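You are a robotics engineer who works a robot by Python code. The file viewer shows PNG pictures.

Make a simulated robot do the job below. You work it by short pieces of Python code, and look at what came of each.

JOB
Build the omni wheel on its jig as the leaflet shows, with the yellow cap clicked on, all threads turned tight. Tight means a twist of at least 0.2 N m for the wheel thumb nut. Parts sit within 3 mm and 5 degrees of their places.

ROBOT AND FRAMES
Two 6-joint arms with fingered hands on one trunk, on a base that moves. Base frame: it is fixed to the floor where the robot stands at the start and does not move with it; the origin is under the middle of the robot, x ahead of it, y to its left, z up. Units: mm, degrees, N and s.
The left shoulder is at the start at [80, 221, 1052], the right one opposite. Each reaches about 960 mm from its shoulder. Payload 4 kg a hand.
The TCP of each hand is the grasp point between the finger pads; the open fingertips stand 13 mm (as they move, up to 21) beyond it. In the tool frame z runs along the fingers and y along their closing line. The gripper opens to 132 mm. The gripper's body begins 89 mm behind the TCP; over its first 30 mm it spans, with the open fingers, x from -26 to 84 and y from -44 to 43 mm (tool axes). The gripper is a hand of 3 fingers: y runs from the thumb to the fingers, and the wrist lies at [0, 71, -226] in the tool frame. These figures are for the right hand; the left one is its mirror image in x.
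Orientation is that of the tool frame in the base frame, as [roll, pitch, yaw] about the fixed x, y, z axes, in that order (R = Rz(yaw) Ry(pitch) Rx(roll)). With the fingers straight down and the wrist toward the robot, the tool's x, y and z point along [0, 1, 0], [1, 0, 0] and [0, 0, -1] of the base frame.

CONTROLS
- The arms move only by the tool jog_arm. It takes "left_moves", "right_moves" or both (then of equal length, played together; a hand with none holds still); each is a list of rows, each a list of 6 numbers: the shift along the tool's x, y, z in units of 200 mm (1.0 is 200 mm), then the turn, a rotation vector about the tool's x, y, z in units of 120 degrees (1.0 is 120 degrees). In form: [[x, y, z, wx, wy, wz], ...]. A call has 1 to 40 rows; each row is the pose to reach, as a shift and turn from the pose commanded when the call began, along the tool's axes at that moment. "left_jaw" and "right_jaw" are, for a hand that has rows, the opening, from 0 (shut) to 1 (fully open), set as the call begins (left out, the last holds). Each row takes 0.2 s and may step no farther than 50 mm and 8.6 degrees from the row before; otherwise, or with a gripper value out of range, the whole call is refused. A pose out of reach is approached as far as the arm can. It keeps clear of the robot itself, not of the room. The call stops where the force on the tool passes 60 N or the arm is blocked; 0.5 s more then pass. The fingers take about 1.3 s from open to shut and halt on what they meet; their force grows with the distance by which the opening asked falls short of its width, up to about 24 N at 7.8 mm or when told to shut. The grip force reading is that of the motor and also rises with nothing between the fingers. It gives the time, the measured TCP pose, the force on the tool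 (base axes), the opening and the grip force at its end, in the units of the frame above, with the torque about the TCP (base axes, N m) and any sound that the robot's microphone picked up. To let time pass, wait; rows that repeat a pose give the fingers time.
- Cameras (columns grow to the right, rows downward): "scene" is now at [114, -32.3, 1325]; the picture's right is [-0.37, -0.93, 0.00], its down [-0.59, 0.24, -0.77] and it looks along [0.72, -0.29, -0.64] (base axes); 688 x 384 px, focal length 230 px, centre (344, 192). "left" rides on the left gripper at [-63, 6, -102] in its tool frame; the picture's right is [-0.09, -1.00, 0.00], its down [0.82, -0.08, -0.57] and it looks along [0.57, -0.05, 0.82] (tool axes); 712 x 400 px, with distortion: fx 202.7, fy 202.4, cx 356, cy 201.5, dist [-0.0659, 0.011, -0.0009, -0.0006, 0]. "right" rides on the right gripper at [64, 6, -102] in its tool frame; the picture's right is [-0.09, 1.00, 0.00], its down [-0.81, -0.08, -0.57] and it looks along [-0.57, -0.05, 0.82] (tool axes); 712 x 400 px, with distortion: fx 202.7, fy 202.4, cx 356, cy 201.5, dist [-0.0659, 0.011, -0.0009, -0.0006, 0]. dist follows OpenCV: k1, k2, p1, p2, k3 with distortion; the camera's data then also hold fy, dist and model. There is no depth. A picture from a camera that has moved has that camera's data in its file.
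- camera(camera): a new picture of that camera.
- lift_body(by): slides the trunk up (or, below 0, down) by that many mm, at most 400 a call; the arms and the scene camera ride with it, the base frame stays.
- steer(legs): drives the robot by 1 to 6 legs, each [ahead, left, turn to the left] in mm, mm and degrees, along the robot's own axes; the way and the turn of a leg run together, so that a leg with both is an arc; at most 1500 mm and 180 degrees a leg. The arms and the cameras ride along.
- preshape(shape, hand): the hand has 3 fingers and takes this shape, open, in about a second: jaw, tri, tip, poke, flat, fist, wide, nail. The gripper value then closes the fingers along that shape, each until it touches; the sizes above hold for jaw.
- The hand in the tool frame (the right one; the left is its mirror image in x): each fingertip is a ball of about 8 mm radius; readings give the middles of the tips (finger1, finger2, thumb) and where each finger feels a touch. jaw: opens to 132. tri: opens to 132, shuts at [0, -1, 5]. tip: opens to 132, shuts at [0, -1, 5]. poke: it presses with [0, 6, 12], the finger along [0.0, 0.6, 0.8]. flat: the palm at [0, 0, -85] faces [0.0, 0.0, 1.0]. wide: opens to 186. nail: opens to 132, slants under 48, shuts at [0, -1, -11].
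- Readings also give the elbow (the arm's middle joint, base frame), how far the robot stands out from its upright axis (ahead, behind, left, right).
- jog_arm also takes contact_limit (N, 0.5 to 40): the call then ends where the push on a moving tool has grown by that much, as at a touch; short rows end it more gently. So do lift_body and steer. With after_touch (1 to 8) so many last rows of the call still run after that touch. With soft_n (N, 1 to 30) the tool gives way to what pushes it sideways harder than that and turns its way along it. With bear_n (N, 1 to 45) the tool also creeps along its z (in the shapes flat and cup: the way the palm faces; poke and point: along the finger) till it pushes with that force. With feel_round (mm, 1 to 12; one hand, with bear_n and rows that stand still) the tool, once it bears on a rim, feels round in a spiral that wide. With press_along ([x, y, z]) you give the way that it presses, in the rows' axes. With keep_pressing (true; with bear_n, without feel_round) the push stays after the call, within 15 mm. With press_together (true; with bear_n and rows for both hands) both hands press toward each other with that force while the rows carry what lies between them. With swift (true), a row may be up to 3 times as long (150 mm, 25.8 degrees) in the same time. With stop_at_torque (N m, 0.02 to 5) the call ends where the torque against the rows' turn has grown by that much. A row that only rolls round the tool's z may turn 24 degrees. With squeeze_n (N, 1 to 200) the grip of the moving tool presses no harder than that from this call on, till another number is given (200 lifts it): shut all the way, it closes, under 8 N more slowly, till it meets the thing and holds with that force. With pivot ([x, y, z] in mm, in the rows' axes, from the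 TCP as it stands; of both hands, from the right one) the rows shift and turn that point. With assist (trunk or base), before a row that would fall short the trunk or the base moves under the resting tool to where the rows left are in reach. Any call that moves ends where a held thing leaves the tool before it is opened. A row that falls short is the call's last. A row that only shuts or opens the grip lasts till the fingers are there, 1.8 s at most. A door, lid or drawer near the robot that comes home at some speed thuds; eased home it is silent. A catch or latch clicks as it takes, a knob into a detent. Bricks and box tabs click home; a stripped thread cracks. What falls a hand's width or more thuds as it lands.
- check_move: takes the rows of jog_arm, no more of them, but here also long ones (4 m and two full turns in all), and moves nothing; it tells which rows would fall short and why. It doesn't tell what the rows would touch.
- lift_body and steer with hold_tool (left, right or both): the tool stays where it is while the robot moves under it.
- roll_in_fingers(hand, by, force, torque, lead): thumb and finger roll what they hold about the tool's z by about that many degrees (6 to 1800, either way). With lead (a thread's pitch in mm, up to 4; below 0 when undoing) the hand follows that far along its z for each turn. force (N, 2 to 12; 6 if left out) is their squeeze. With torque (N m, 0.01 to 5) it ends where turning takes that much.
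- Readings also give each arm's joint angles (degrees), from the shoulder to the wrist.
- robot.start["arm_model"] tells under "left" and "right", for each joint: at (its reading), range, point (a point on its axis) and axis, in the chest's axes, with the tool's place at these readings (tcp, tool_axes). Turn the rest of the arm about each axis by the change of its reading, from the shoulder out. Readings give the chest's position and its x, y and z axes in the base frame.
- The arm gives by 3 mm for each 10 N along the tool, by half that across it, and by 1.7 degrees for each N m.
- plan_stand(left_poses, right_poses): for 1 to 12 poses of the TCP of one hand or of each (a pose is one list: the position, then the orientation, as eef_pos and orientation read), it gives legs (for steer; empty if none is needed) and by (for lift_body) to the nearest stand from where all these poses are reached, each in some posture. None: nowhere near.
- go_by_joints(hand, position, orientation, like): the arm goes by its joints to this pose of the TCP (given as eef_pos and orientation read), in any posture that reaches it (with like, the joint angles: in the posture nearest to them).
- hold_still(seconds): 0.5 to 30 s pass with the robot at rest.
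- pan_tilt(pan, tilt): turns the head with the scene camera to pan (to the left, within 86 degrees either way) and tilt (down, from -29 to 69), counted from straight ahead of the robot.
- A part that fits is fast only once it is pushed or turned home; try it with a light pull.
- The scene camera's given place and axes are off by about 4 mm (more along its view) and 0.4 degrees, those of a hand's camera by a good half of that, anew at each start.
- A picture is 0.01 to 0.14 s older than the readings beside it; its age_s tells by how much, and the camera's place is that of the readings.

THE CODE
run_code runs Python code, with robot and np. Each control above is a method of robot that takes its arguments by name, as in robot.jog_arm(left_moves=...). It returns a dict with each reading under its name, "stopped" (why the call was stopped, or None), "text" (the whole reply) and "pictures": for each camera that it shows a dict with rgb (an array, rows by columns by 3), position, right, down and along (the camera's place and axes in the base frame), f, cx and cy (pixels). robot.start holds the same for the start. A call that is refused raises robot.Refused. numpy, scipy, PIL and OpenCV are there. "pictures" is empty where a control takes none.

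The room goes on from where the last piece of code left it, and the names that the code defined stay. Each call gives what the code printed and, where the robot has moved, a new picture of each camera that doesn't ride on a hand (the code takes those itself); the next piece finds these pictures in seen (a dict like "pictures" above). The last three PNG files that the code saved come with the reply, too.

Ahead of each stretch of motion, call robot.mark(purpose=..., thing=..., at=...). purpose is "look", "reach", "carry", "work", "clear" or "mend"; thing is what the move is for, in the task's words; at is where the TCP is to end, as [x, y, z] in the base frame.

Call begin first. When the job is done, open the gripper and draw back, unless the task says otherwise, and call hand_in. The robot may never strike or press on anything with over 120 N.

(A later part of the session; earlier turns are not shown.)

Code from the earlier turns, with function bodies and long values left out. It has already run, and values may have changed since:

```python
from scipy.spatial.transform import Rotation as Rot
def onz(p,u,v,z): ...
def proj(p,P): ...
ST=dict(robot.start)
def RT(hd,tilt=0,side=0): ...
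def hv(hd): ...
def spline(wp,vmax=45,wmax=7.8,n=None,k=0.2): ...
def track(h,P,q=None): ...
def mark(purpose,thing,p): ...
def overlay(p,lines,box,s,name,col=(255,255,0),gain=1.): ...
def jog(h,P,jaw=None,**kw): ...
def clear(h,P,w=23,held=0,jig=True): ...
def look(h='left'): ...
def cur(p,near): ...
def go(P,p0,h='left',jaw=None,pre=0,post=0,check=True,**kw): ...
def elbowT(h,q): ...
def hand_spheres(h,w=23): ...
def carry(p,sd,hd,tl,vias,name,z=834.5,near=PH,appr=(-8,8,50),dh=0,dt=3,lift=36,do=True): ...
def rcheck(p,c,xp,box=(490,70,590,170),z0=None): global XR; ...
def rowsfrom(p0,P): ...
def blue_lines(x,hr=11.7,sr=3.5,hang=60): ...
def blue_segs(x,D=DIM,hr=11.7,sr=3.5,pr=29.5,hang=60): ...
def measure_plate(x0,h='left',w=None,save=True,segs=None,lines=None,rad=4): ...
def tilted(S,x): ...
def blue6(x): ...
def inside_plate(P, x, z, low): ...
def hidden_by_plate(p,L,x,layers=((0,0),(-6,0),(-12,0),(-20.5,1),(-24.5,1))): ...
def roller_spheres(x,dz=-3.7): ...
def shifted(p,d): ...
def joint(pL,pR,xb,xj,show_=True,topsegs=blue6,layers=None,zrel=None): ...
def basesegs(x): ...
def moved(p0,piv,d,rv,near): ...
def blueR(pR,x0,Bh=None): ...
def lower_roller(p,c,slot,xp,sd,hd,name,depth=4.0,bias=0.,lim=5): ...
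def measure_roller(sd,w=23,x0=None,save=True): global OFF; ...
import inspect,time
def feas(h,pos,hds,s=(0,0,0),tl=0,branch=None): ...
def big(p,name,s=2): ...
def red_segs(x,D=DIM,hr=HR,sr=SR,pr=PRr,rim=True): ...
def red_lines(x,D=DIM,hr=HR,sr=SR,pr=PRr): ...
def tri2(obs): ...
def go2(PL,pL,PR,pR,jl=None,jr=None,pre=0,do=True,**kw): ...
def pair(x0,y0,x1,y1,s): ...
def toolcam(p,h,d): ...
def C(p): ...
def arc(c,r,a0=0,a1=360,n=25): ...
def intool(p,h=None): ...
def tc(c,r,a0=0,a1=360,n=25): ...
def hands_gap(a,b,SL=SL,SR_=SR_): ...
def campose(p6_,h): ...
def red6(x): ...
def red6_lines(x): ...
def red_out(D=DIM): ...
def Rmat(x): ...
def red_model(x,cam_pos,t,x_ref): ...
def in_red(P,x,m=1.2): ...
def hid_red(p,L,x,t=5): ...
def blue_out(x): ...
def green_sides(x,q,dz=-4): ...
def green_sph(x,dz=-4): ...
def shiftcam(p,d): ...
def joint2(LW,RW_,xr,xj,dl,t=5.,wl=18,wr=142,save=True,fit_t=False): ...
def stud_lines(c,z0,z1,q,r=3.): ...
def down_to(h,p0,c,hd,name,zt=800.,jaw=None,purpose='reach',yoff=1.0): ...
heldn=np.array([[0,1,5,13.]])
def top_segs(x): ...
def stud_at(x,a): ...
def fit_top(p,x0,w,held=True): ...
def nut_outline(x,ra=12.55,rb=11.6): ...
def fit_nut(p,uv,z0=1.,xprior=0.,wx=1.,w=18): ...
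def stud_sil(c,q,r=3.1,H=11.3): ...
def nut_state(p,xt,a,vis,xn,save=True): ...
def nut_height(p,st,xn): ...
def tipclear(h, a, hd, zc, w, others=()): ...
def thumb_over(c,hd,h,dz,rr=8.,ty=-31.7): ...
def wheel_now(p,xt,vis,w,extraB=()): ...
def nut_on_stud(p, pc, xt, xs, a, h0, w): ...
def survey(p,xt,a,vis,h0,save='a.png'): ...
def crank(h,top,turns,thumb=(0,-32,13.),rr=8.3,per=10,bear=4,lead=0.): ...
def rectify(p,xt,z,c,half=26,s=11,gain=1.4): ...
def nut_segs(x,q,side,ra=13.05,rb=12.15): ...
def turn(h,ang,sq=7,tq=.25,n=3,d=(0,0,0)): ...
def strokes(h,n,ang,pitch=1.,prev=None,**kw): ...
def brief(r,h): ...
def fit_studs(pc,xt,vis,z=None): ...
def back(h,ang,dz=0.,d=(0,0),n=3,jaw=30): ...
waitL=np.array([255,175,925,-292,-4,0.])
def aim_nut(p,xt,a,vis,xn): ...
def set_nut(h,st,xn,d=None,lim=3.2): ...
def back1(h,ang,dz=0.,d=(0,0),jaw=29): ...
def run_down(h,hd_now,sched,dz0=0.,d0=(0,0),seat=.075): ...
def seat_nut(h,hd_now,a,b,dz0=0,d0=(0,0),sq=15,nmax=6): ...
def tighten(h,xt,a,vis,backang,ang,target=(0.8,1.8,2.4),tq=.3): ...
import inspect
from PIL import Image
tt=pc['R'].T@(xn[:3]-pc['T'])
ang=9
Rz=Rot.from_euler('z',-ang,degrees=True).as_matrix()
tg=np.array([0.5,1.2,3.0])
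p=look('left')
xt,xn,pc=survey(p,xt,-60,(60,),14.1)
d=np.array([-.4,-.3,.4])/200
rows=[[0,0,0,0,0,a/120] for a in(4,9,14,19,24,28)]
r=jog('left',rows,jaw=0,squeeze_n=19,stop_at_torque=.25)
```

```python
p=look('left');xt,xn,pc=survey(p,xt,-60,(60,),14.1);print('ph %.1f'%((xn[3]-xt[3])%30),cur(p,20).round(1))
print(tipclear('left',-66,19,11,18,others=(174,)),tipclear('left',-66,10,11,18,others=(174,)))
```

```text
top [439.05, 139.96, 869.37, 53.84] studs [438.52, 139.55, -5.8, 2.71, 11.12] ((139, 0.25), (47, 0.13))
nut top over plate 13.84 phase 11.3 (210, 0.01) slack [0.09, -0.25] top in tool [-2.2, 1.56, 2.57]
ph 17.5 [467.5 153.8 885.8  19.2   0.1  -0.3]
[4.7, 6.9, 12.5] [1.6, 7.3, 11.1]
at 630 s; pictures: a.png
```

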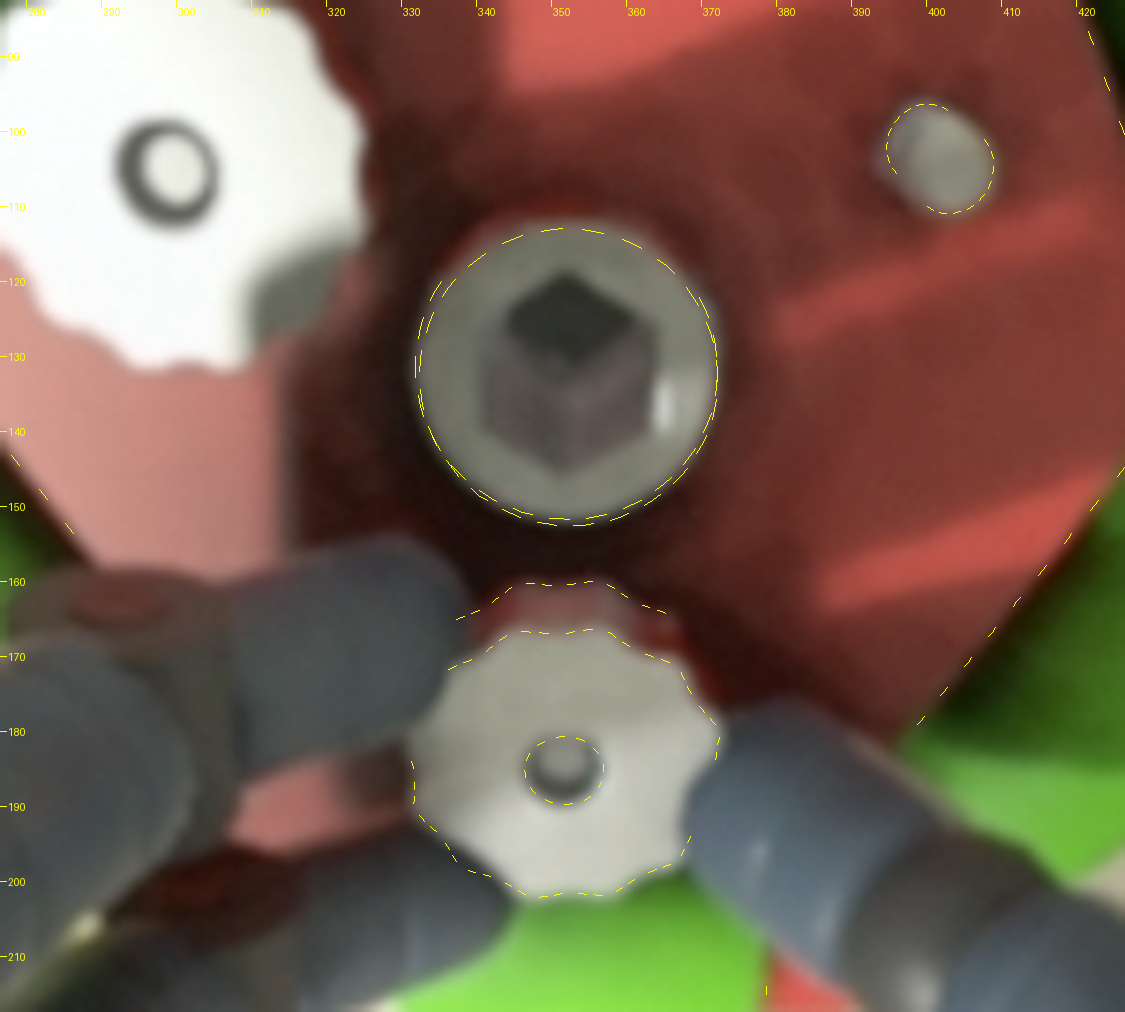

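```python
rows=[[x/200,0,0,0,0,a/120] for x,a in((-.8,3),(-1.5,7))]
r=jog('left',rows,jaw=0,squeeze_n=24,stop_at_torque=.12);brief(r,'left');print(ST['left_fingertips'],r.get('left_touch'),ST['left_wrist_torque']);time.sleep(.2)
p=look('left');xt,xn,pc=survey(p,xt,-60,(60,),14.1);print('ph %.1f'%((xn[3]-xt[3])%30),cur(p,20).round(1))
```

```text
t 630.7 hd 12 F [9.3, -0.3, 0.7] Mz 0.29 w 17.4 g 24.4   
[[-11.9, 17.1, 6.0], [11.7, 12.5, 3.5], [0.8, -16.4, 2.5]] [[-8.5, 12.5, 6.6], [7.4, 9.1, 4.1], [-1.2, -10.7, 2.9]] [0.02, 0.04, 0.29]
top [438.62, 139.49, 868.58, 53.51] studs [438.03, 139.11, -6.63, 2.64, 11.11] ((138, 0.25), (45, 0.16))
nut top over plate 13.78 phase 6.9 (207, 0.0) slack [-0.01, 0.02] top in tool [-2.35, 1.64, 2.67]
ph 13.4 [467.5 153.1 885.   12.    0.1  -0.1]
at 631 s; pictures: scene, a.png
```

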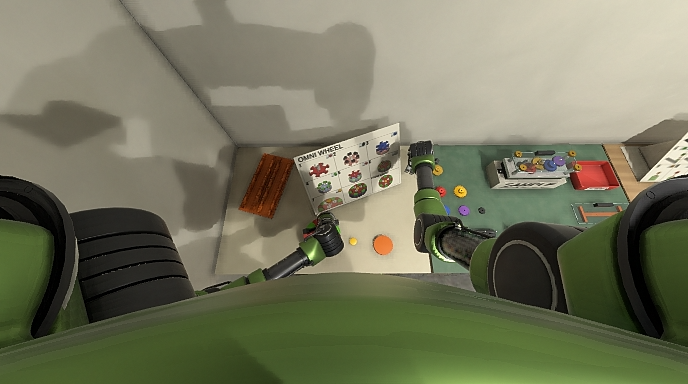

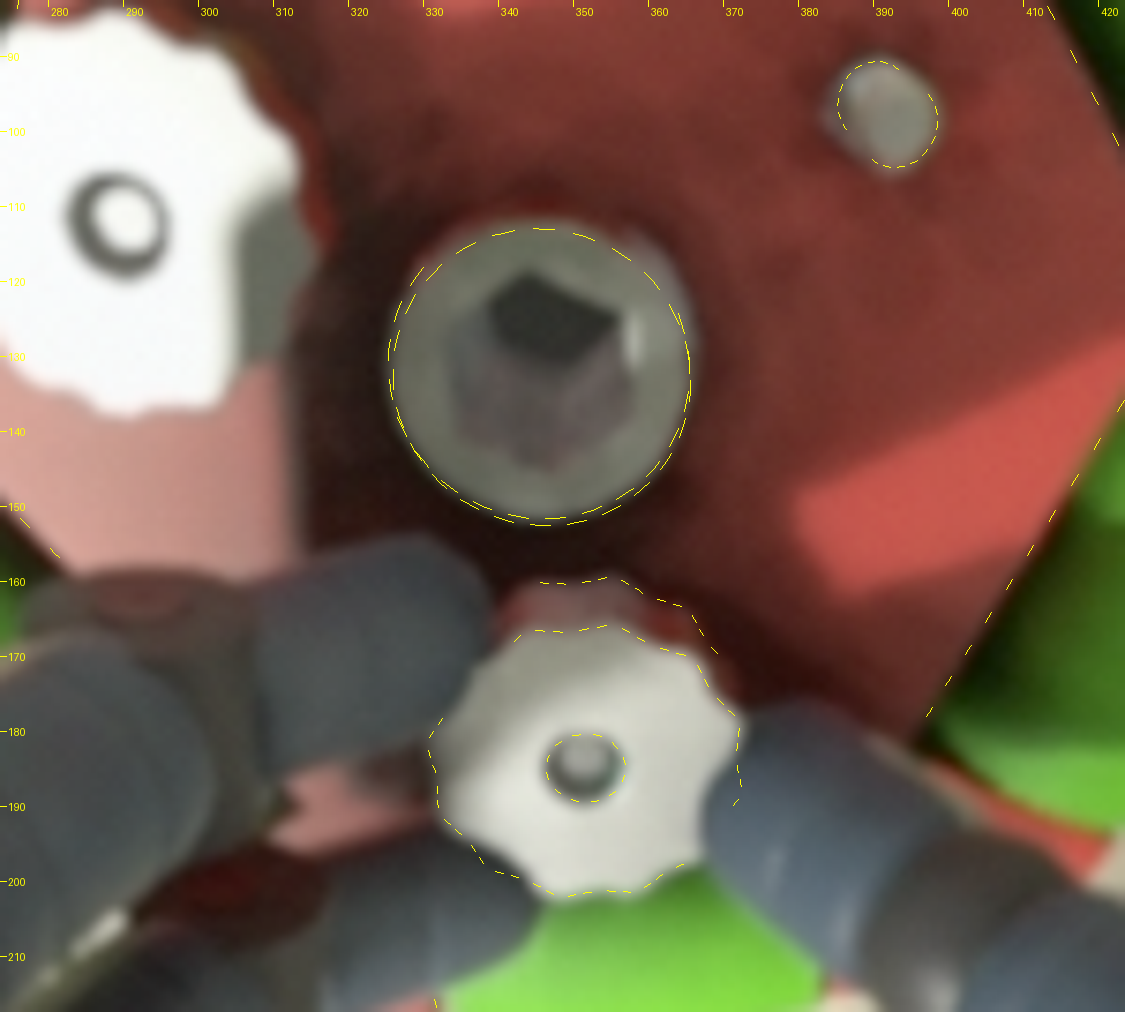

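```python
p0=cur(p,-348);print(p0.round(1),waitL if 'waitL' in globals() else None)
wL=np.array([255,175,925,-292,-4,0.])
mark('clear','thumb nut',wL)
r=jog('left',[[0.]*6],jaw=32);brief(r,'left');print(ST['left_fingertips'])
time.sleep(.3);p=look('left');xt,xn,pc=survey(p,xt,-60,(60,),14.1);print('ph %.1f'%((xn[3]-xt[3])%30))
p0=cur(p,-348)
P=spline([p0,p0+[0,0,14,0,0,0],p0+[-6,-3,32,2,0,0],[400,140,932,-330,-1,0],[320,155,932,-308,-3,0],wL])
print(len(P),clear('left',P[2:],32),track('left',P) if False else '')
print(robot.check_move(left_moves=rowsfrom(p0,P))['text'])
```

```text
[ 467.5  153.1  885.  -348.     0.1   -0.1] [ 255.  175.  925. -292.   -4.    0.]
t 633.5 hd 12 F [-0.5, 0.1, -0.2] Mz -0.03 w 32.0 g 0.1   
[[-12.4, 23.4, 5.4], [12.1, 23.6, 4.6], [-0.4, -25.3, 4.0]]
top [439.08, 139.4, 870.45, 53.85] studs [438.5, 138.99, -6.28, 2.75, 11.09] ((142, 0.26), (47, 0.12))
nut top over plate 13.94 phase 6.8 (224, 0.02) slack [-0.01, -0.12] top in tool [-1.76, 1.71, 1.68]
ph 13.0
10 {'wheel': (35.6, 0), 'hub': (40.8, 0), 'stud': (36.9, 0)} 
every row is in reach
left fingertips at the last pose, as now bent (base frame): [[724.0, -49.0, 923.0], [740.0, -67.0, 923.0], [769.0, -26.0, 920.0]]
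at 634 s; pictures: scene, a.png
```

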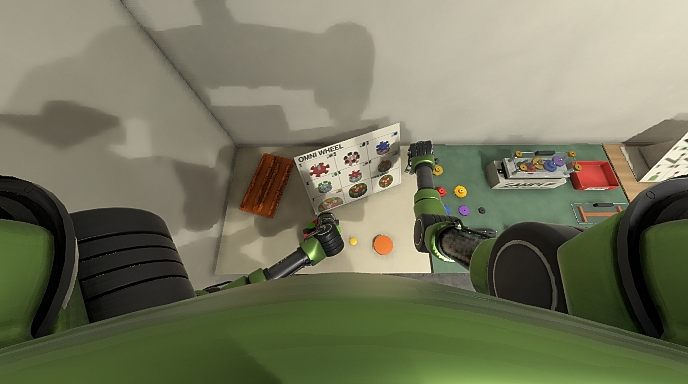

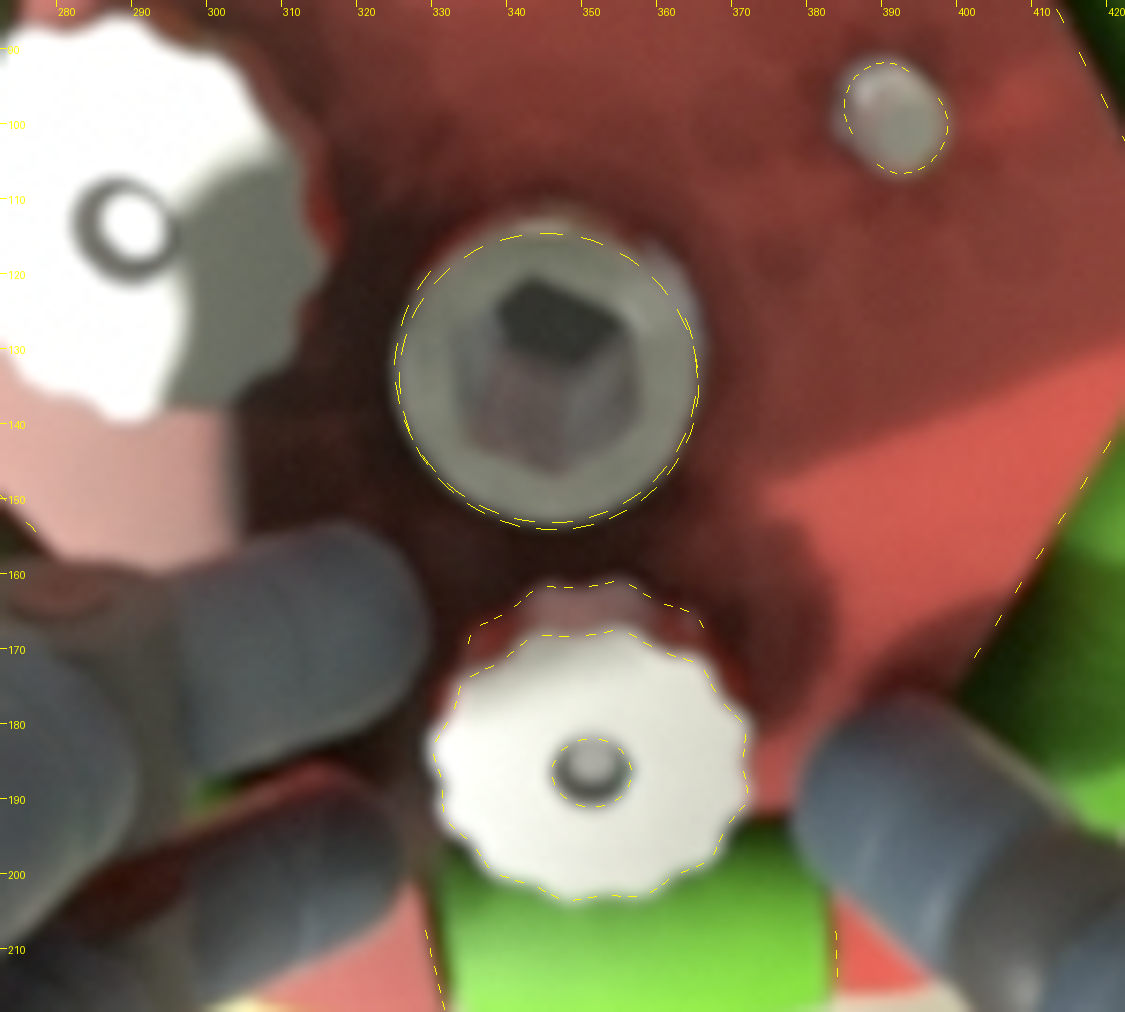

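```python
xtL=xt.copy();xnL=xn.copy()
P=np.r_[[p0+[0,0,8,0,0,0]],spline([p0+[0,0,8,0,0,0],p0+[0,0,22,0,0,0],p0+[-10,-3,38,3,0,0],[400,140,932,-330,-1,0],[320,155,932,-308,-3,0],wL])]
print(P.round(0))
r=go(P,p0,h='left');time.sleep(.4)
pr=look('right');RN9=pr;print(cur(pr,-28).round(1),ST['right_width'],ST['right_shape'])
Image.fromarray(pr['rgb']).resize((1424,800),Image.LANCZOS).save('b.png')
q,x,qq,L=fit_nut(pr,(351.5,171.5),z0=31,wx=0.);print(x,qq);overlay(q,list(L),(310,135,400,215),9,'a.png',gain=1.2)
pcr=C(pr);print(pcr['T']+pcr['R']@x[:3], onz(pcr,*proj(q,x[:3])[0],814))
```

```text
[[ 467.  153.  894. -348.   -0.   -0.]
 [ 467.  153.  908. -348.   -0.   -0.]
 [ 453.  149.  925. -343.   -0.   -0.]
 [ 424.  143.  931. -336.   -0.   -0.]
 [ 395.  140.  932. -329.   -1.    0.]
 [ 369.  143.  932. -321.   -2.    0.]
 [ 343.  149.  932. -314.   -2.    0.]
 [ 315.  156.  932. -307.   -3.    0.]
 [ 286.  165.  929. -299.   -4.    0.]
 [ 265.  171.  927. -294.   -4.    0.]
 [ 255.  175.  925. -292.   -4.    0.]]
t 636.3 stopped None
left [751.2, -43.4, 926.6] [176.1, 0.2, -48.3] F [0.6, 0.2, -0.1] M [-0.03, 0.0, 0.0] w 31.9 g 0.0 q [1.6, -28.7, 0.0, 116.3, -34.1, -74.2, -108.6]
   >> ["left joints allow a turn about the tool's z of: [40.0, -60.0]"]
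[837.4 463.  848.3 -28.2  -0.   -0. ] 34.1 tip
[-0.9 -2.3 32.6 -3.1] (78, 0.13)
[837.8 465.4 815.6] [837.1 465.9 814. ]
at 636 s; pictures: scene, b.png, a.png
```

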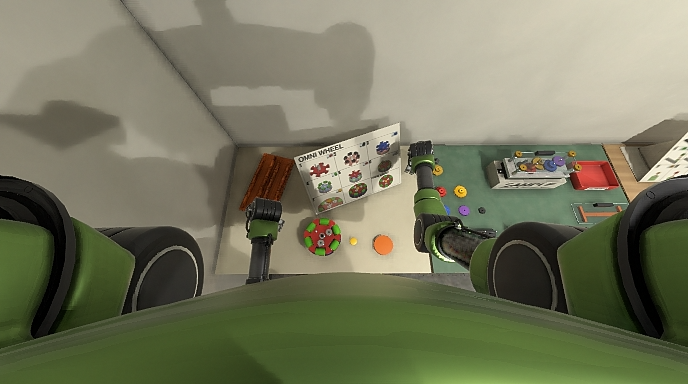

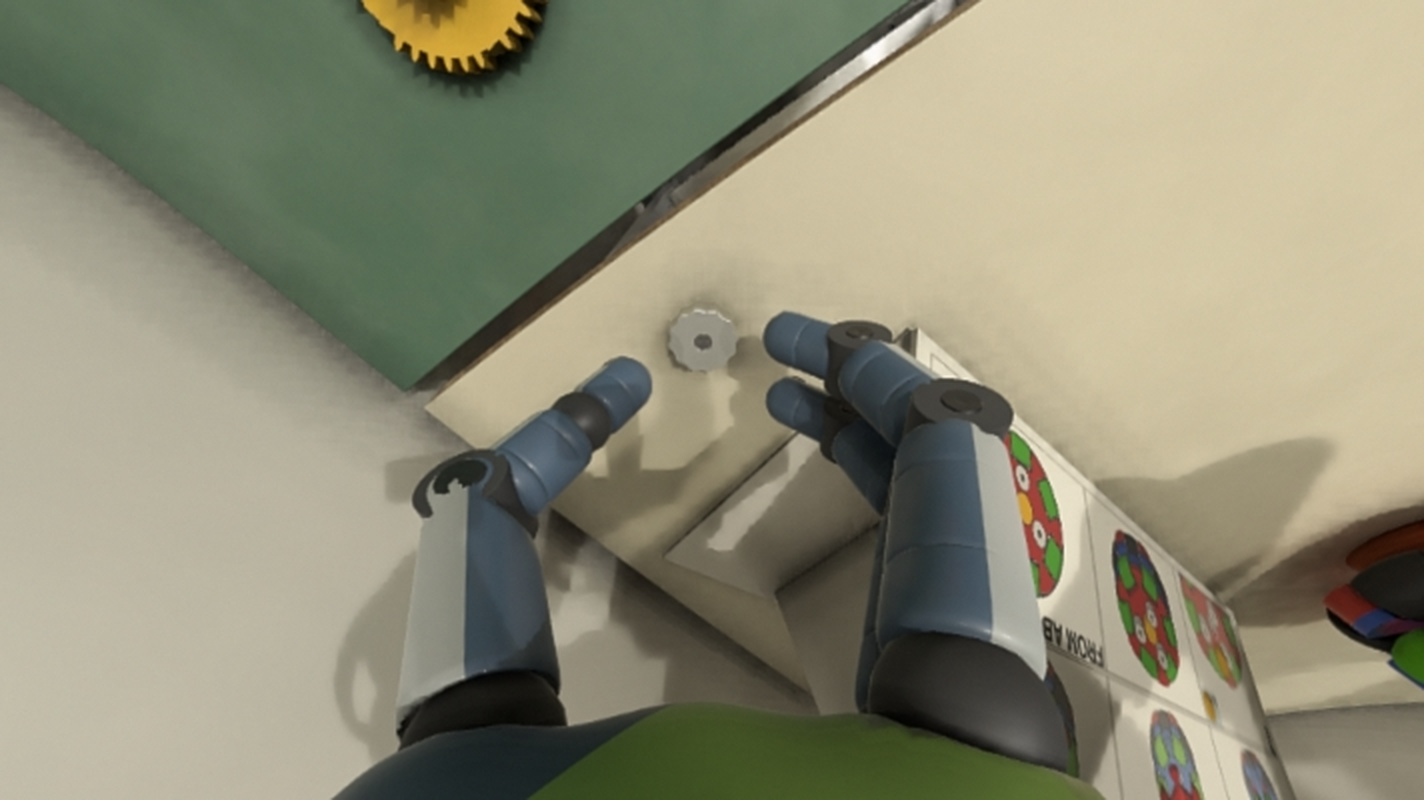

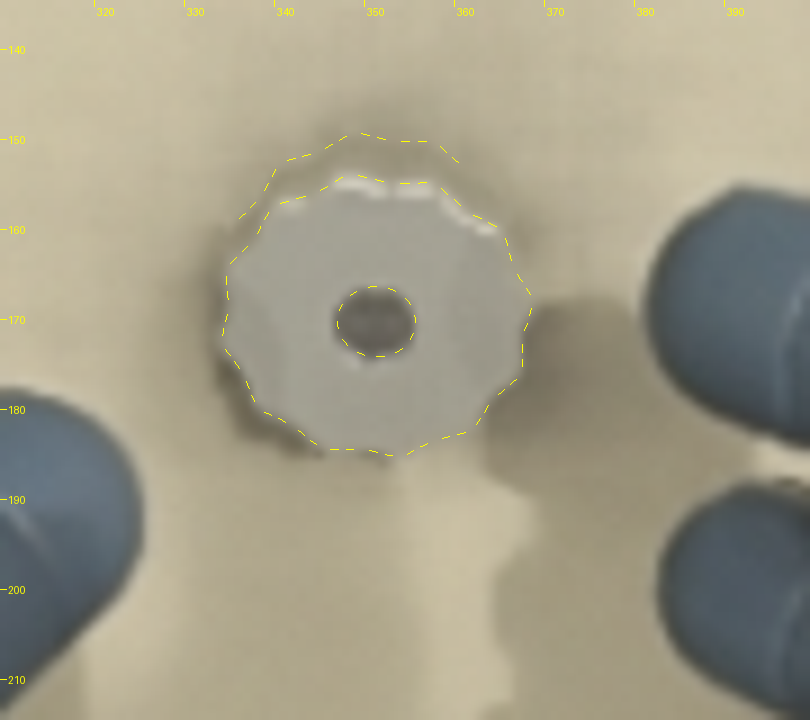

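```python
p0=cur(pr,-28);c=np.array([837.5,465.6])
g=np.r_[c,812.8,-28,0,0];g[:3]-=RT(-28)@[0,1.5,0];print(g,clear('right',[p0,g],34))
pr=down_to('right',p0,c,-28,'thumb nut',zt=801.,yoff=1.5)
print(cur(pr,-28).round(1))
q,x,qq,L=fit_nut(pr,proj(intool(pr),np.array([0,1.5,1.]))[0],z0=1,wx=0.2);print(x,qq);overlay(q,list(L),(300,140,410,230),8,'a.png',gain=1.2)
```

```text
[838.2 466.9 812.8 -28.    0.    0. ] {'leaf': (12.6, 1)}
t 639.4 stopped None
right [758.1, -695.2, 814.8] [180.0, 0.2, -143.8] F [-0.1, 0.6, -0.5] M [0.0, -0.02, -0.02] w 34.0 g 0.1 q [6.9, 16.8, 0.0, 50.4, 154.0, 31.9, 39.0]
   >> ["right joints allow a turn about the tool's z of: [60.0, 0.0]", 'a touch in row 8; it went on from row 10']
[837.2 467.5 816.3 -28.2  -0.   -0. ]
[ 0.3  1.1  1.2 -3.3] (72, 0.13)
at 639 s; pictures: scene, a.png
```

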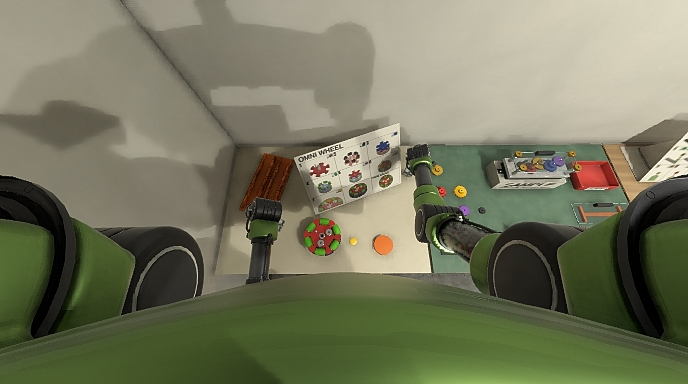

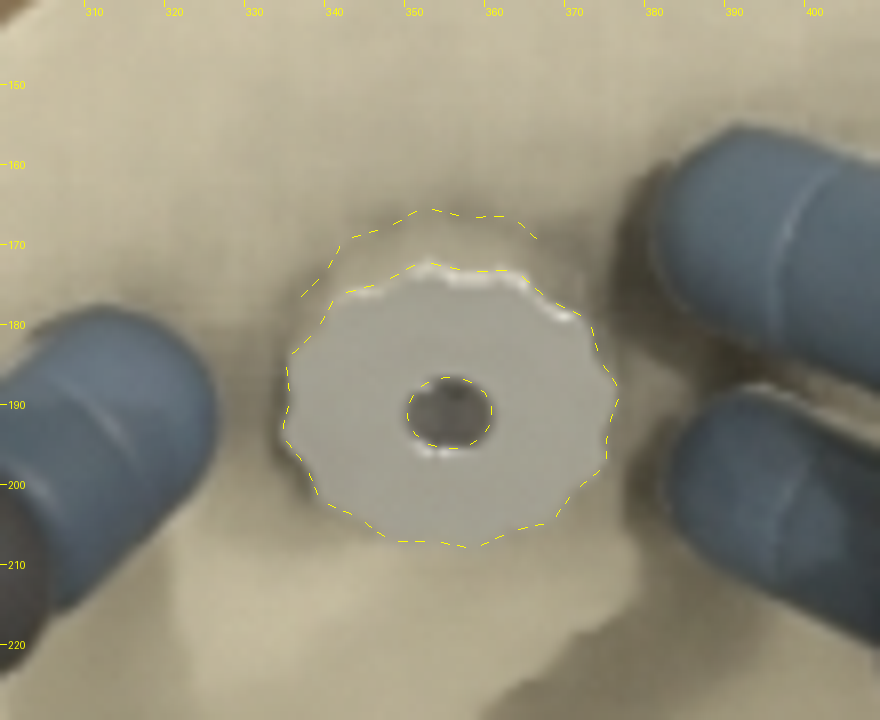

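```python
p0=cur(pr,-28);s60=np.r_[438.6,139.2,0]+30*hv(53.7);print(s60)
hov=np.r_[s60[:2],903.5,-10,0,0];hov[:3]-=RT(-10)@[0.3,1.1,0]
W=[p0+[0,0,6,0,0,0],p0+[1,-4,24,0,0,0],[838,385,872,-28,0,0],[760,280,897,-26,0,0],[600,190,925,-19,0,0],[470,158,922,-12,0,0],hov+[6,0,9,0,0,0],hov]
P=np.r_[[W[0]],spline(W,vmax=38)];print(len(P));print(P.round(0))
print(clear('right',P,24,held=heldn))
print(robot.check_move(right_moves=rowsfrom(p0,P))['text'])
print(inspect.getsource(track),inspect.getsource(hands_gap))
for hd in(-8,-20,-35,-50,-70):print(hd,clear('right',[np.r_[s60[:2],886,hd,0,0]],30,jig=False),tipclear('right',54,hd,11,22,others=(174,-66)),tipclear('right',54,hd,11,30,others=(174,-66)),tipclear('right',54,hd,15.5,30,others=(174,-66)))
```

```text
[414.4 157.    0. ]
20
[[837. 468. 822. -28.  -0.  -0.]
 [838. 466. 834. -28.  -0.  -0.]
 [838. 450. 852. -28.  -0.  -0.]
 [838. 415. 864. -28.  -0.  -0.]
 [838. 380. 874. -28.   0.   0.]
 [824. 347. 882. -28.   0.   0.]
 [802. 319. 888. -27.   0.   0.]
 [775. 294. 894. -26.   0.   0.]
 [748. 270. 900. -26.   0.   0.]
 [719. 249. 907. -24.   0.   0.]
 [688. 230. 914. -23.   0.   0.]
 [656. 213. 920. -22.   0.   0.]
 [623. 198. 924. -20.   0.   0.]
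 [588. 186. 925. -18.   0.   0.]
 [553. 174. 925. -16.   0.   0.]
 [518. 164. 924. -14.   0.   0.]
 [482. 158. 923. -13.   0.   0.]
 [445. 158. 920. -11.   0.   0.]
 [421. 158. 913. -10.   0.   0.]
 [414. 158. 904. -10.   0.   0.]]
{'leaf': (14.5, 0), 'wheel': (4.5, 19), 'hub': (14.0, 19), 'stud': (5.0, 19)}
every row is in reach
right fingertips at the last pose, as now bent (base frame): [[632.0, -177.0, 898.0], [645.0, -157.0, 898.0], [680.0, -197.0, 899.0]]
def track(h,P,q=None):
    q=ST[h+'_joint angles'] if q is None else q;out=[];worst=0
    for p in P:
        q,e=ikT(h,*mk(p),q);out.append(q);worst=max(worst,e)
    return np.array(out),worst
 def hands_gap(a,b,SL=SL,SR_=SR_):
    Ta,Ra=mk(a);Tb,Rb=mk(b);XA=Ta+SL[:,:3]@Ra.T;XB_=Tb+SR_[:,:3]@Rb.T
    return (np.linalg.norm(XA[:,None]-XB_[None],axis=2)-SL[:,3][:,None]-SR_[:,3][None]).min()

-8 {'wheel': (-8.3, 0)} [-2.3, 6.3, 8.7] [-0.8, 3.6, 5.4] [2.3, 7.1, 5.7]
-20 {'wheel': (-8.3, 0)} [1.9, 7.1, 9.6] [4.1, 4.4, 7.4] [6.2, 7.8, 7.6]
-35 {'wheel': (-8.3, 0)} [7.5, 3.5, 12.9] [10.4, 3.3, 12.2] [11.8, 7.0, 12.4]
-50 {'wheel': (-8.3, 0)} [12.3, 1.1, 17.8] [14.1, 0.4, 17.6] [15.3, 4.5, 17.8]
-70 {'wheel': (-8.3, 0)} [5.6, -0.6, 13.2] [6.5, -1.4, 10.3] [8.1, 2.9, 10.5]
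at 639 s; pictures: scene
```

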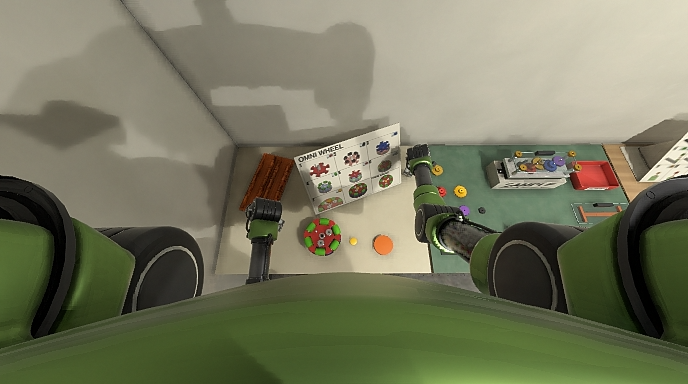

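```python
for hd in(-10,-14,-20,-26,-50,-60,-70):print(hd,[tipclear('right',60,hd+6,zc,w,others=(180,-60)) for zc,w in((14.7,20),(14.7,29),(11.5,20),(11.5,29))])
hov=np.r_[s60[:2],904.5,-14,0,0];hov[:3]-=RT(-14)@[0.3,1.1,0]
W=[p0+[0,0,6,0,0,0],p0+[1,-4,24,0,0,0],[838,385,872,-28,0,0],[760,280,897,-26,0,0],[600,190,925,-21,0,0],[470,158,922,-15,0,0],hov+[6,0,9,0,0,0],hov]
P=np.r_[[W[0]],spline(W,vmax=36)]
mark('reach','thumb nut',p0)
r=jog('right',[[0.]*6],jaw=0,squeeze_n=5);brief(r,'right');print(ST['right_fingertips'],r.get('right_touch'))
if 19<ST['right_width']<26:
    mark('carry','thumb nut',hov)
    r=go(P,p0,h='right');print(r.get('right_touch'));time.sleep(.5)
    pr=look('right');print(cur(pr,-14).round(1))
    Image.fromarray(pr['rgb']).resize((1424,800),Image.LANCZOS).save('c.png')
    xtR,xnR,st=aim_nut(pr,np.array([438.6,139.4,870,53.8]),60,(),x) if False else (None,None,None)
```

```text
-10 [[0.8, 8.5, 9.7], [2.1, 7.3, 6.1], [-1.6, 6.2, 9.6], [-0.0, 4.8, 6.0]]
-14 [[1.7, 9.4, 9.8], [3.3, 8.2, 6.6], [-0.4, 7.1, 9.7], [1.6, 5.9, 6.5]]
-20 [[3.3, 10.7, 10.3], [5.5, 8.7, 7.8], [1.6, 8.6, 10.2], [4.0, 6.4, 7.7]]
-26 [[5.2, 9.5, 11.2], [7.7, 8.5, 9.3], [3.7, 7.2, 11.1], [6.5, 6.1, 9.3]]
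-50 [[12.9, 5.1, 17.7], [14.8, 4.6, 17.8], [12.0, 2.4, 17.7], [14.0, 1.8, 17.8]]
-60 [[9.9, 4.0, 16.5], [11.2, 3.3, 14.0], [8.9, 1.2, 16.5], [10.3, 0.4, 14.0]]
-70 [[6.9, 3.3, 14.0], [7.6, 2.5, 10.7], [5.6, 0.4, 14.0], [6.5, -0.6, 10.7]]
t 640.6 hd -28 F [1.1, -0.2, -0.1] Mz 0.01 w 17.6 g 5.2   
[[12.8, 17.5, 5.2], [-11.4, 18.9, 4.9], [0.1, -16.7, 3.9]] [[7.7, 13.3, 5.0], [-8.5, 12.9, 5.4], [0.9, -10.6, 3.7]]
at 641 s; pictures: scene
```

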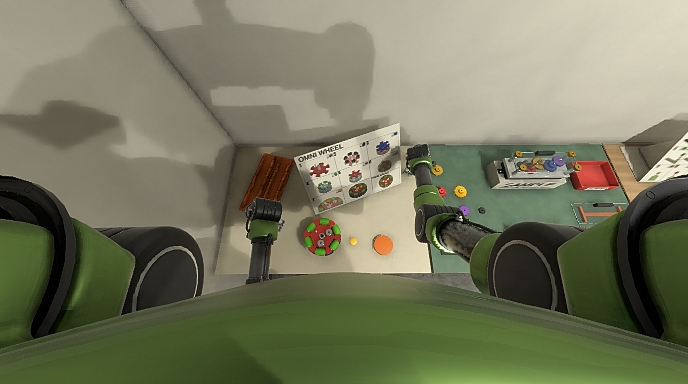

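```python
pr=look('right');q,x,qq,L=fit_nut(pr,proj(intool(pr),np.array([0,2.,1.]))[0],z0=1,wx=0.5);print(x,qq)
if abs(x[0])<2 and abs(x[1]-2)<2.5 and -1<x[2]<3:
    hov=np.r_[s60[:2],904.5,-16,0,0];hov[:3]-=RT(-16)@[x[0],x[1],0]
    W=[p0+[0,0,6,0,0,0],p0+[1,-4,24,0,0,0],[838,385,872,-28,0,0],[760,280,897,-26,0,0],[600,190,925,-21,0,0],[470,158,922,-17,0,0],hov+[6,0,9,0,0,0],hov]
    P=np.r_[[W[0]],spline(W,vmax=36)]
    mark('carry','thumb nut',hov)
    r=go(P,p0,h='right');print(r.get('right_touch'));time.sleep(.5)
    pr=look('right');RN10=pr;print(cur(pr,-14).round(1))
    Image.fromarray(pr['rgb']).resize((1424,800),Image.LANCZOS).save('c.png')
    q,xnR,qq,L=fit_nut(pr,proj(intool(pr),x[:3])[0],z0=x[2],wx=0.7);print(xnR,qq);overlay(q,list(L),(300,140,410,230),8,'b.png',gain=1.2)
    pcr,xtR,qq,k=fit_top(pr,np.array([438.6,139.4,870,53.8]),ST['right_width']);print(xtR,qq)
    xs,q2,L=fit_studs(pcr,xtR,());print(xs,q2)
    m=proj(pcr,xtR[:3])[0];overlay(pcr,list(top_segs(xtR)[k])+list(L),(m[0]-130,max(0,m[1]-110),m[0]+130,m[1]+110),4.4,'a.png',gain=1.4)
```

```text
[ 0.2  2.8  1.2 26.6] (74, 0.25)
t 645.3 stopped None
right [660.8, -183.1, 905.6] [-179.8, 0.0, -131.5] F [-0.6, 0.0, -0.1] M [-0.02, -0.04, 0.0] w 17.6 g 4.8 q [-70.5, -0.8, 0.0, 88.8, 139.7, 86.1, 88.5]
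   >> ['right_touch: [[7.0, 13.1, 5.4], [-8.6, 12.9, 4.7], [0.2, -9.8, 3.9]]', "right joints allow a turn about the tool's z of: [10.0, -60.0]"]
[[7.0, 13.1, 5.4], [-8.6, 12.9, 4.7], [0.2, -9.8, 3.9]]
[417.1 157.  907.2 -16.1   0.3  -0.1]
[-0.5  2.6  1.7 -5.2] (79, 0.14)
[438.  140.9 871.4  54. ] (141, 0.14)
[437.8 140.6  -5.9   3.   10.9] (28, 0.0)
at 645 s; pictures: scene, c.png, b.png, a.png
```

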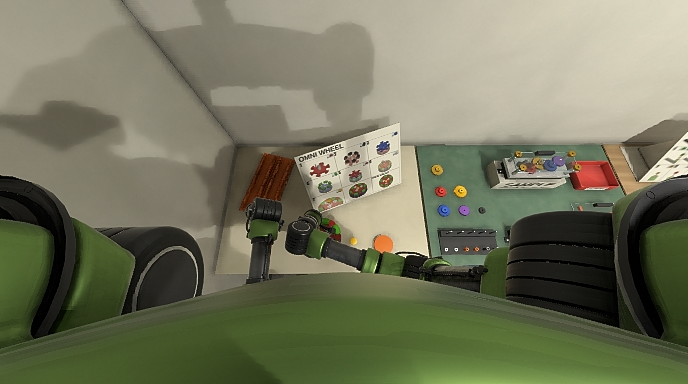

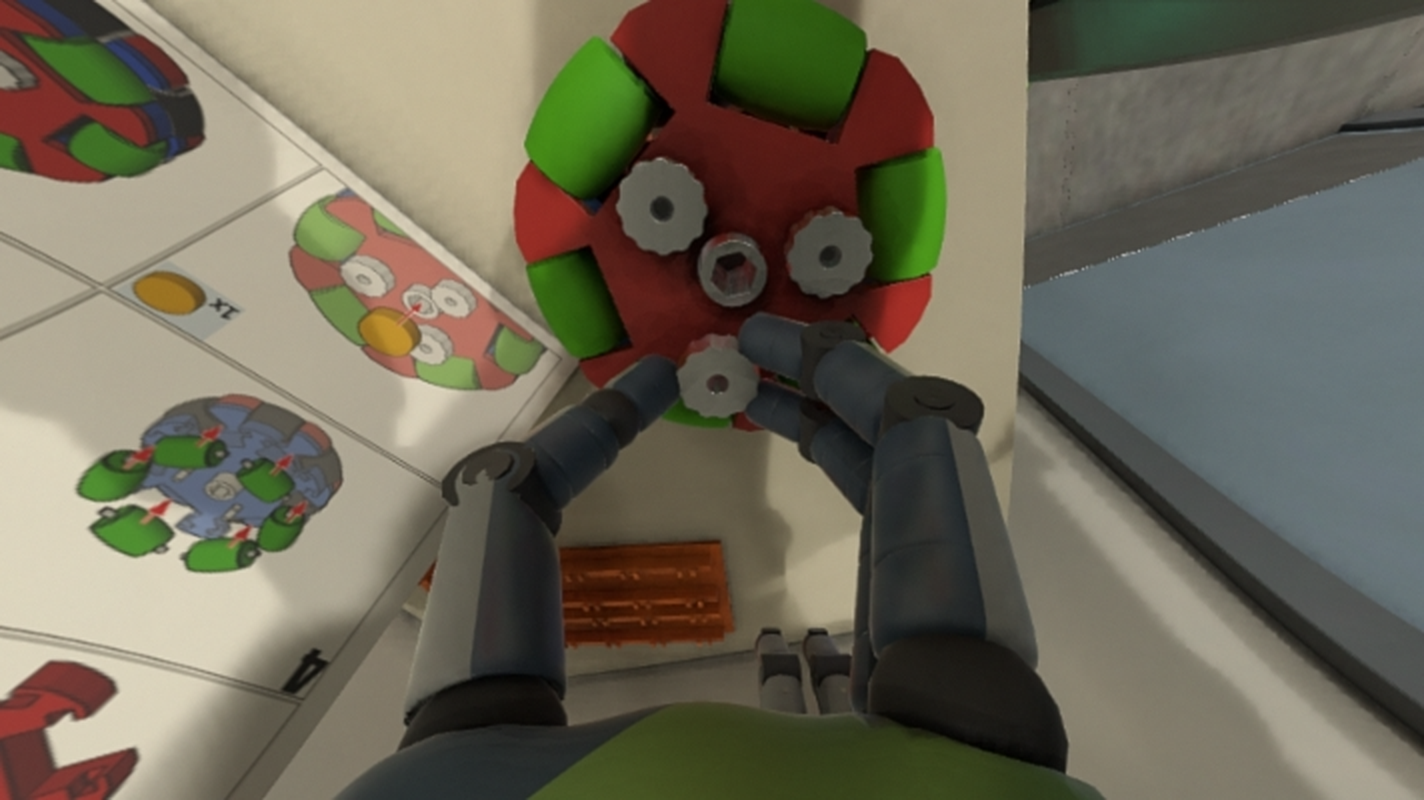

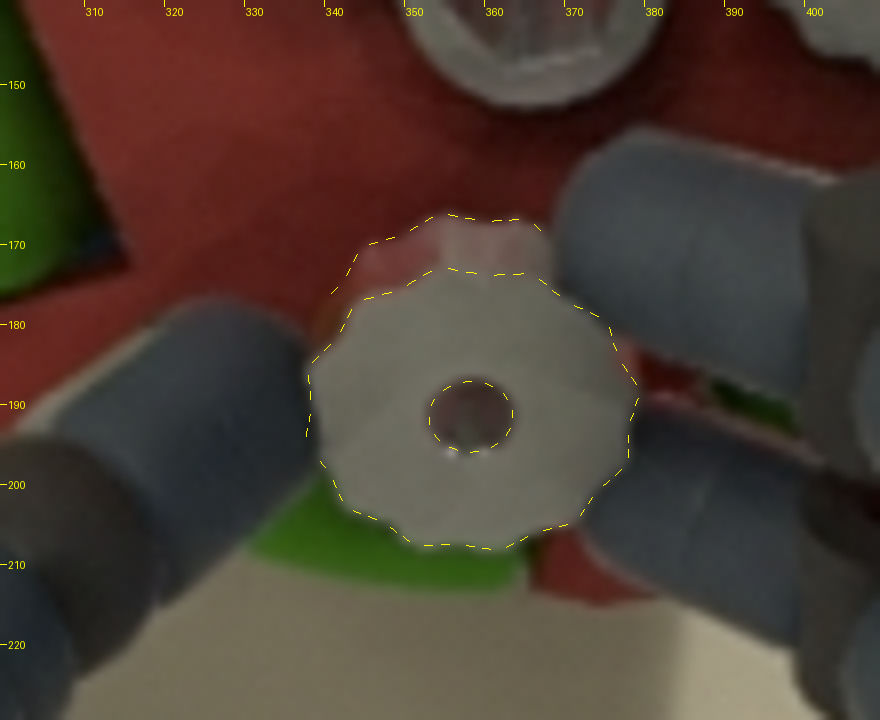

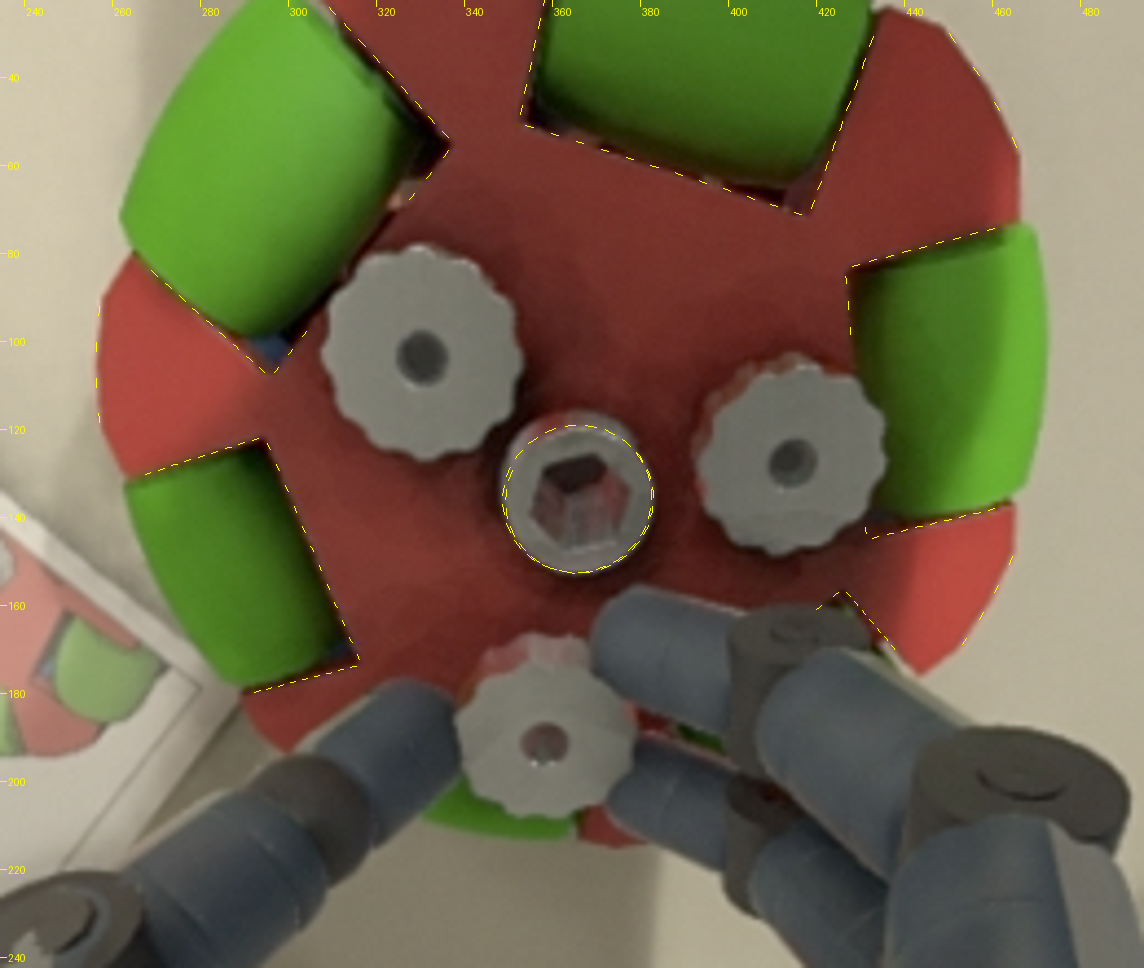

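```python
zt=xtR[2]+14
n1=onz(pcr,330.6,103.6,zt);n2=onz(pcr,414.7,127.5,zt);c0=np.r_[xs[:2],zt]
print(n1,n2,np.linalg.norm(n1-n2),np.linalg.norm(n1-c0),np.linalg.norm(n2-c0))
for n in(n1,n2):v=n-c0;print(np.degrees(np.arctan2(-v[0],v[1])))
tgA=np.r_[xs[:2],xtR[2]+11.3]+30*hv(60+xs[2]);tgB=3*c0-n1-n2;tgB[2]=tgA[2]
for tg in(tgA,tgB):
    st=pcr['R'].T@(tg-pcr['T']);print(tg,st,'off',(st-xnR[:3])[:2])
```

```text
[465.2 152.5 885.4] [434.7 110.7 885.4] 51.73714634105661 29.94308764322429 30.047366510922146
-66.59803647568808
174.22259824029354
[413.5 158.2 882.7] [-3.9 -0.  24.5] off [-3.4 -2.7]
[413.3 158.6 882.7] [-4.2 -0.4 24.5] off [-3.7 -3. ]
at 645 s; pictures: none, as the robot has not moved
```

```python
st=np.array([-4.0,-.15,24.5]);mark('carry','thumb nut',np.r_[tgA[:2],xtR[2]+20])
pr=set_nut('right',st,xnR)
xtR,xnR,st=aim_nut(pr,xtR,60,(),xnR)
```

```text
t 647.4 hd -16 F [0.8, 0.4, 1.1] Mz 0.03 w 17.0 g 4.8   stopped in row 8 (right hand): the force on the tool changed by as much as was asked; the commanded pose now lies on the
[ 2.7  5.3  7.   8.8 10.3 11.8 13.3 14.8 16.3 17.8]
top [437.8, 140.19, 871.43, 53.92] (142, 0.24) studs [437.56, 139.9, -5.98, 2.95, 11.05] (28, 0.03) | nut [-1.14, 2.54, 2.23, 24.78] (74, 0.22) stud [0.59, 3.1, 13.14] | off [1.73, 0.56] nut top over plate 22.20
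at 647 s; pictures: scene, a.png, b.png
```

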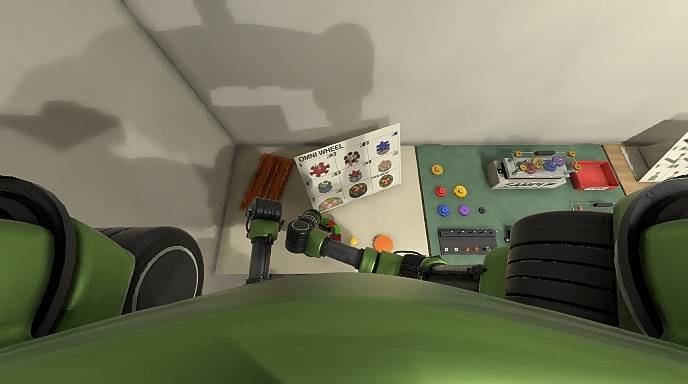

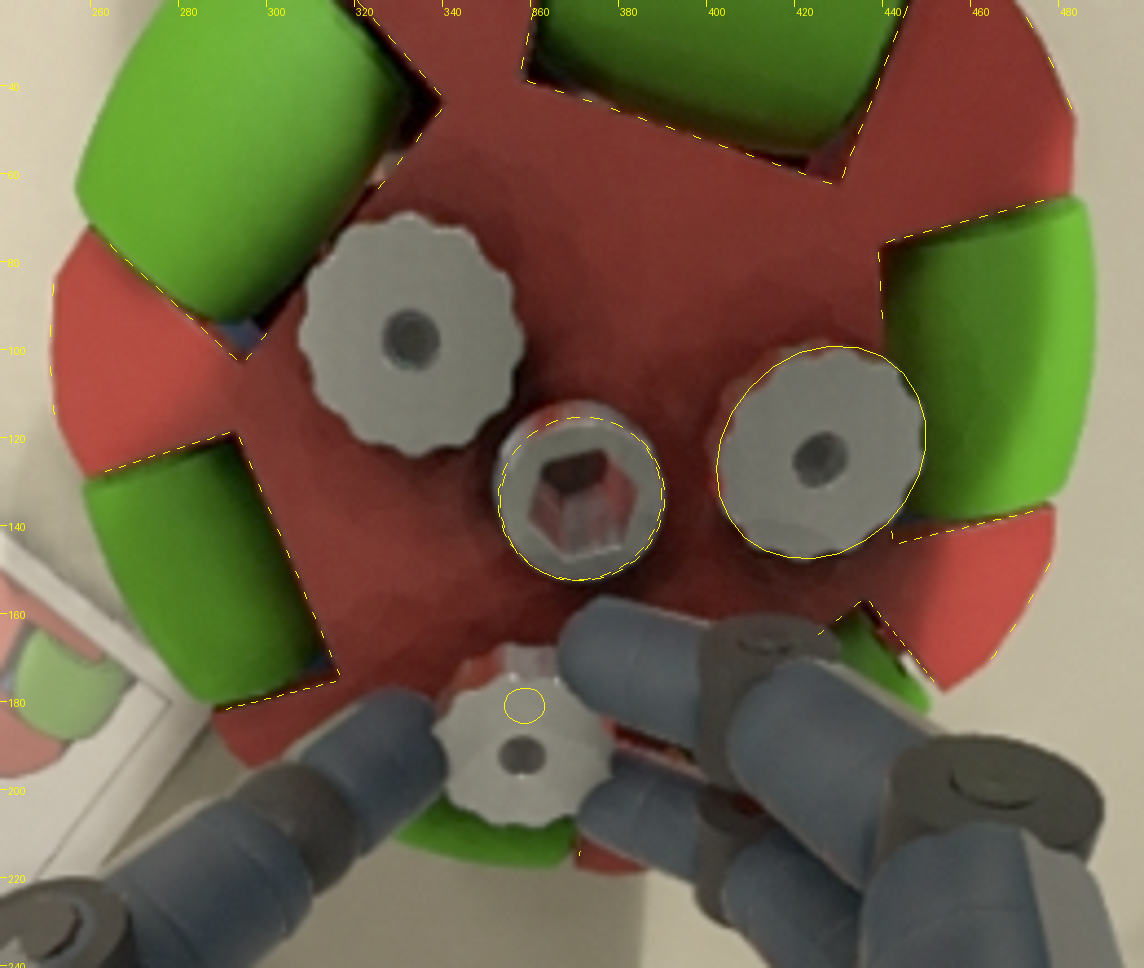

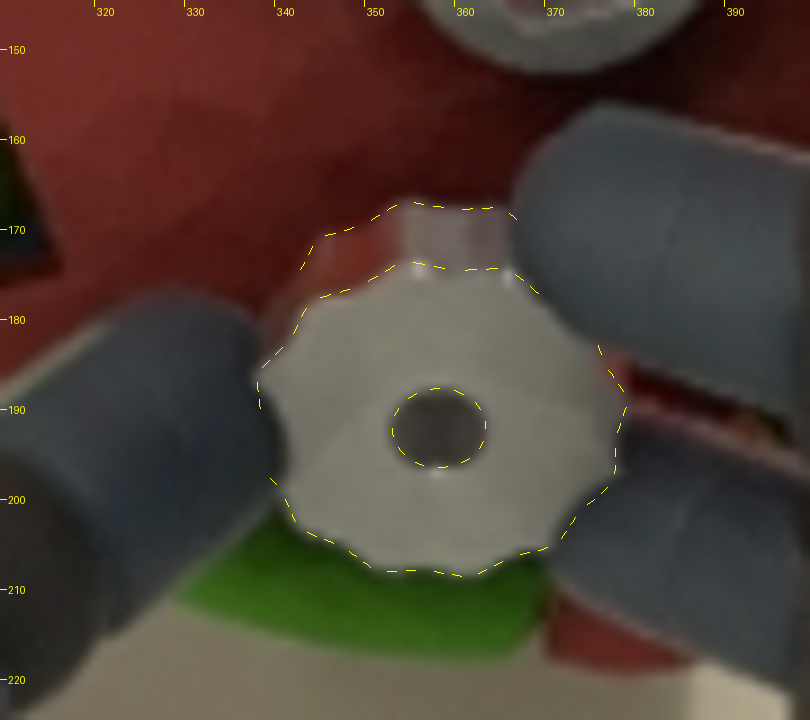

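```python
d=np.array([1.3,.5])
rows=[[d[0]/200,d[1]/200,z/200,0,0,0] for z in(0,1,2,3,4,5,5.8)]
r=jog('right',rows,contact_limit=3.2);brief(r,'right');print(ST['right_fingertips'],r.get('right_touch'));time.sleep(.4)
pr=look('right');xtR,xnR,st=aim_nut(pr,xtR,60,(),xnR)
```

```text
t 649.6 hd -16 F [-1.4, 1.4, 0.4] Mz -0.05 w 17.2 g 3.3   
[[12.1, 17.3, 5.4], [-12.3, 16.8, 5.4], [0.1, -16.1, 3.9]] [[7.1, 11.8, 5.0], [-8.2, 12.2, 4.6], [-0.8, -10.6, 4.1]]
top [439.3, 140.37, 871.13, 54.09] (136, 0.24) studs [439.27, 140.04, -5.81, 2.95, 11.07] (28, 0.01) | nut [-0.9, 2.73, 1.08, -5.23] (77, 0.19) stud [-0.79, 2.88, 7.86] | off [0.12, 0.15] nut top over plate 18.08
at 650 s; pictures: scene, a.png, b.png
```

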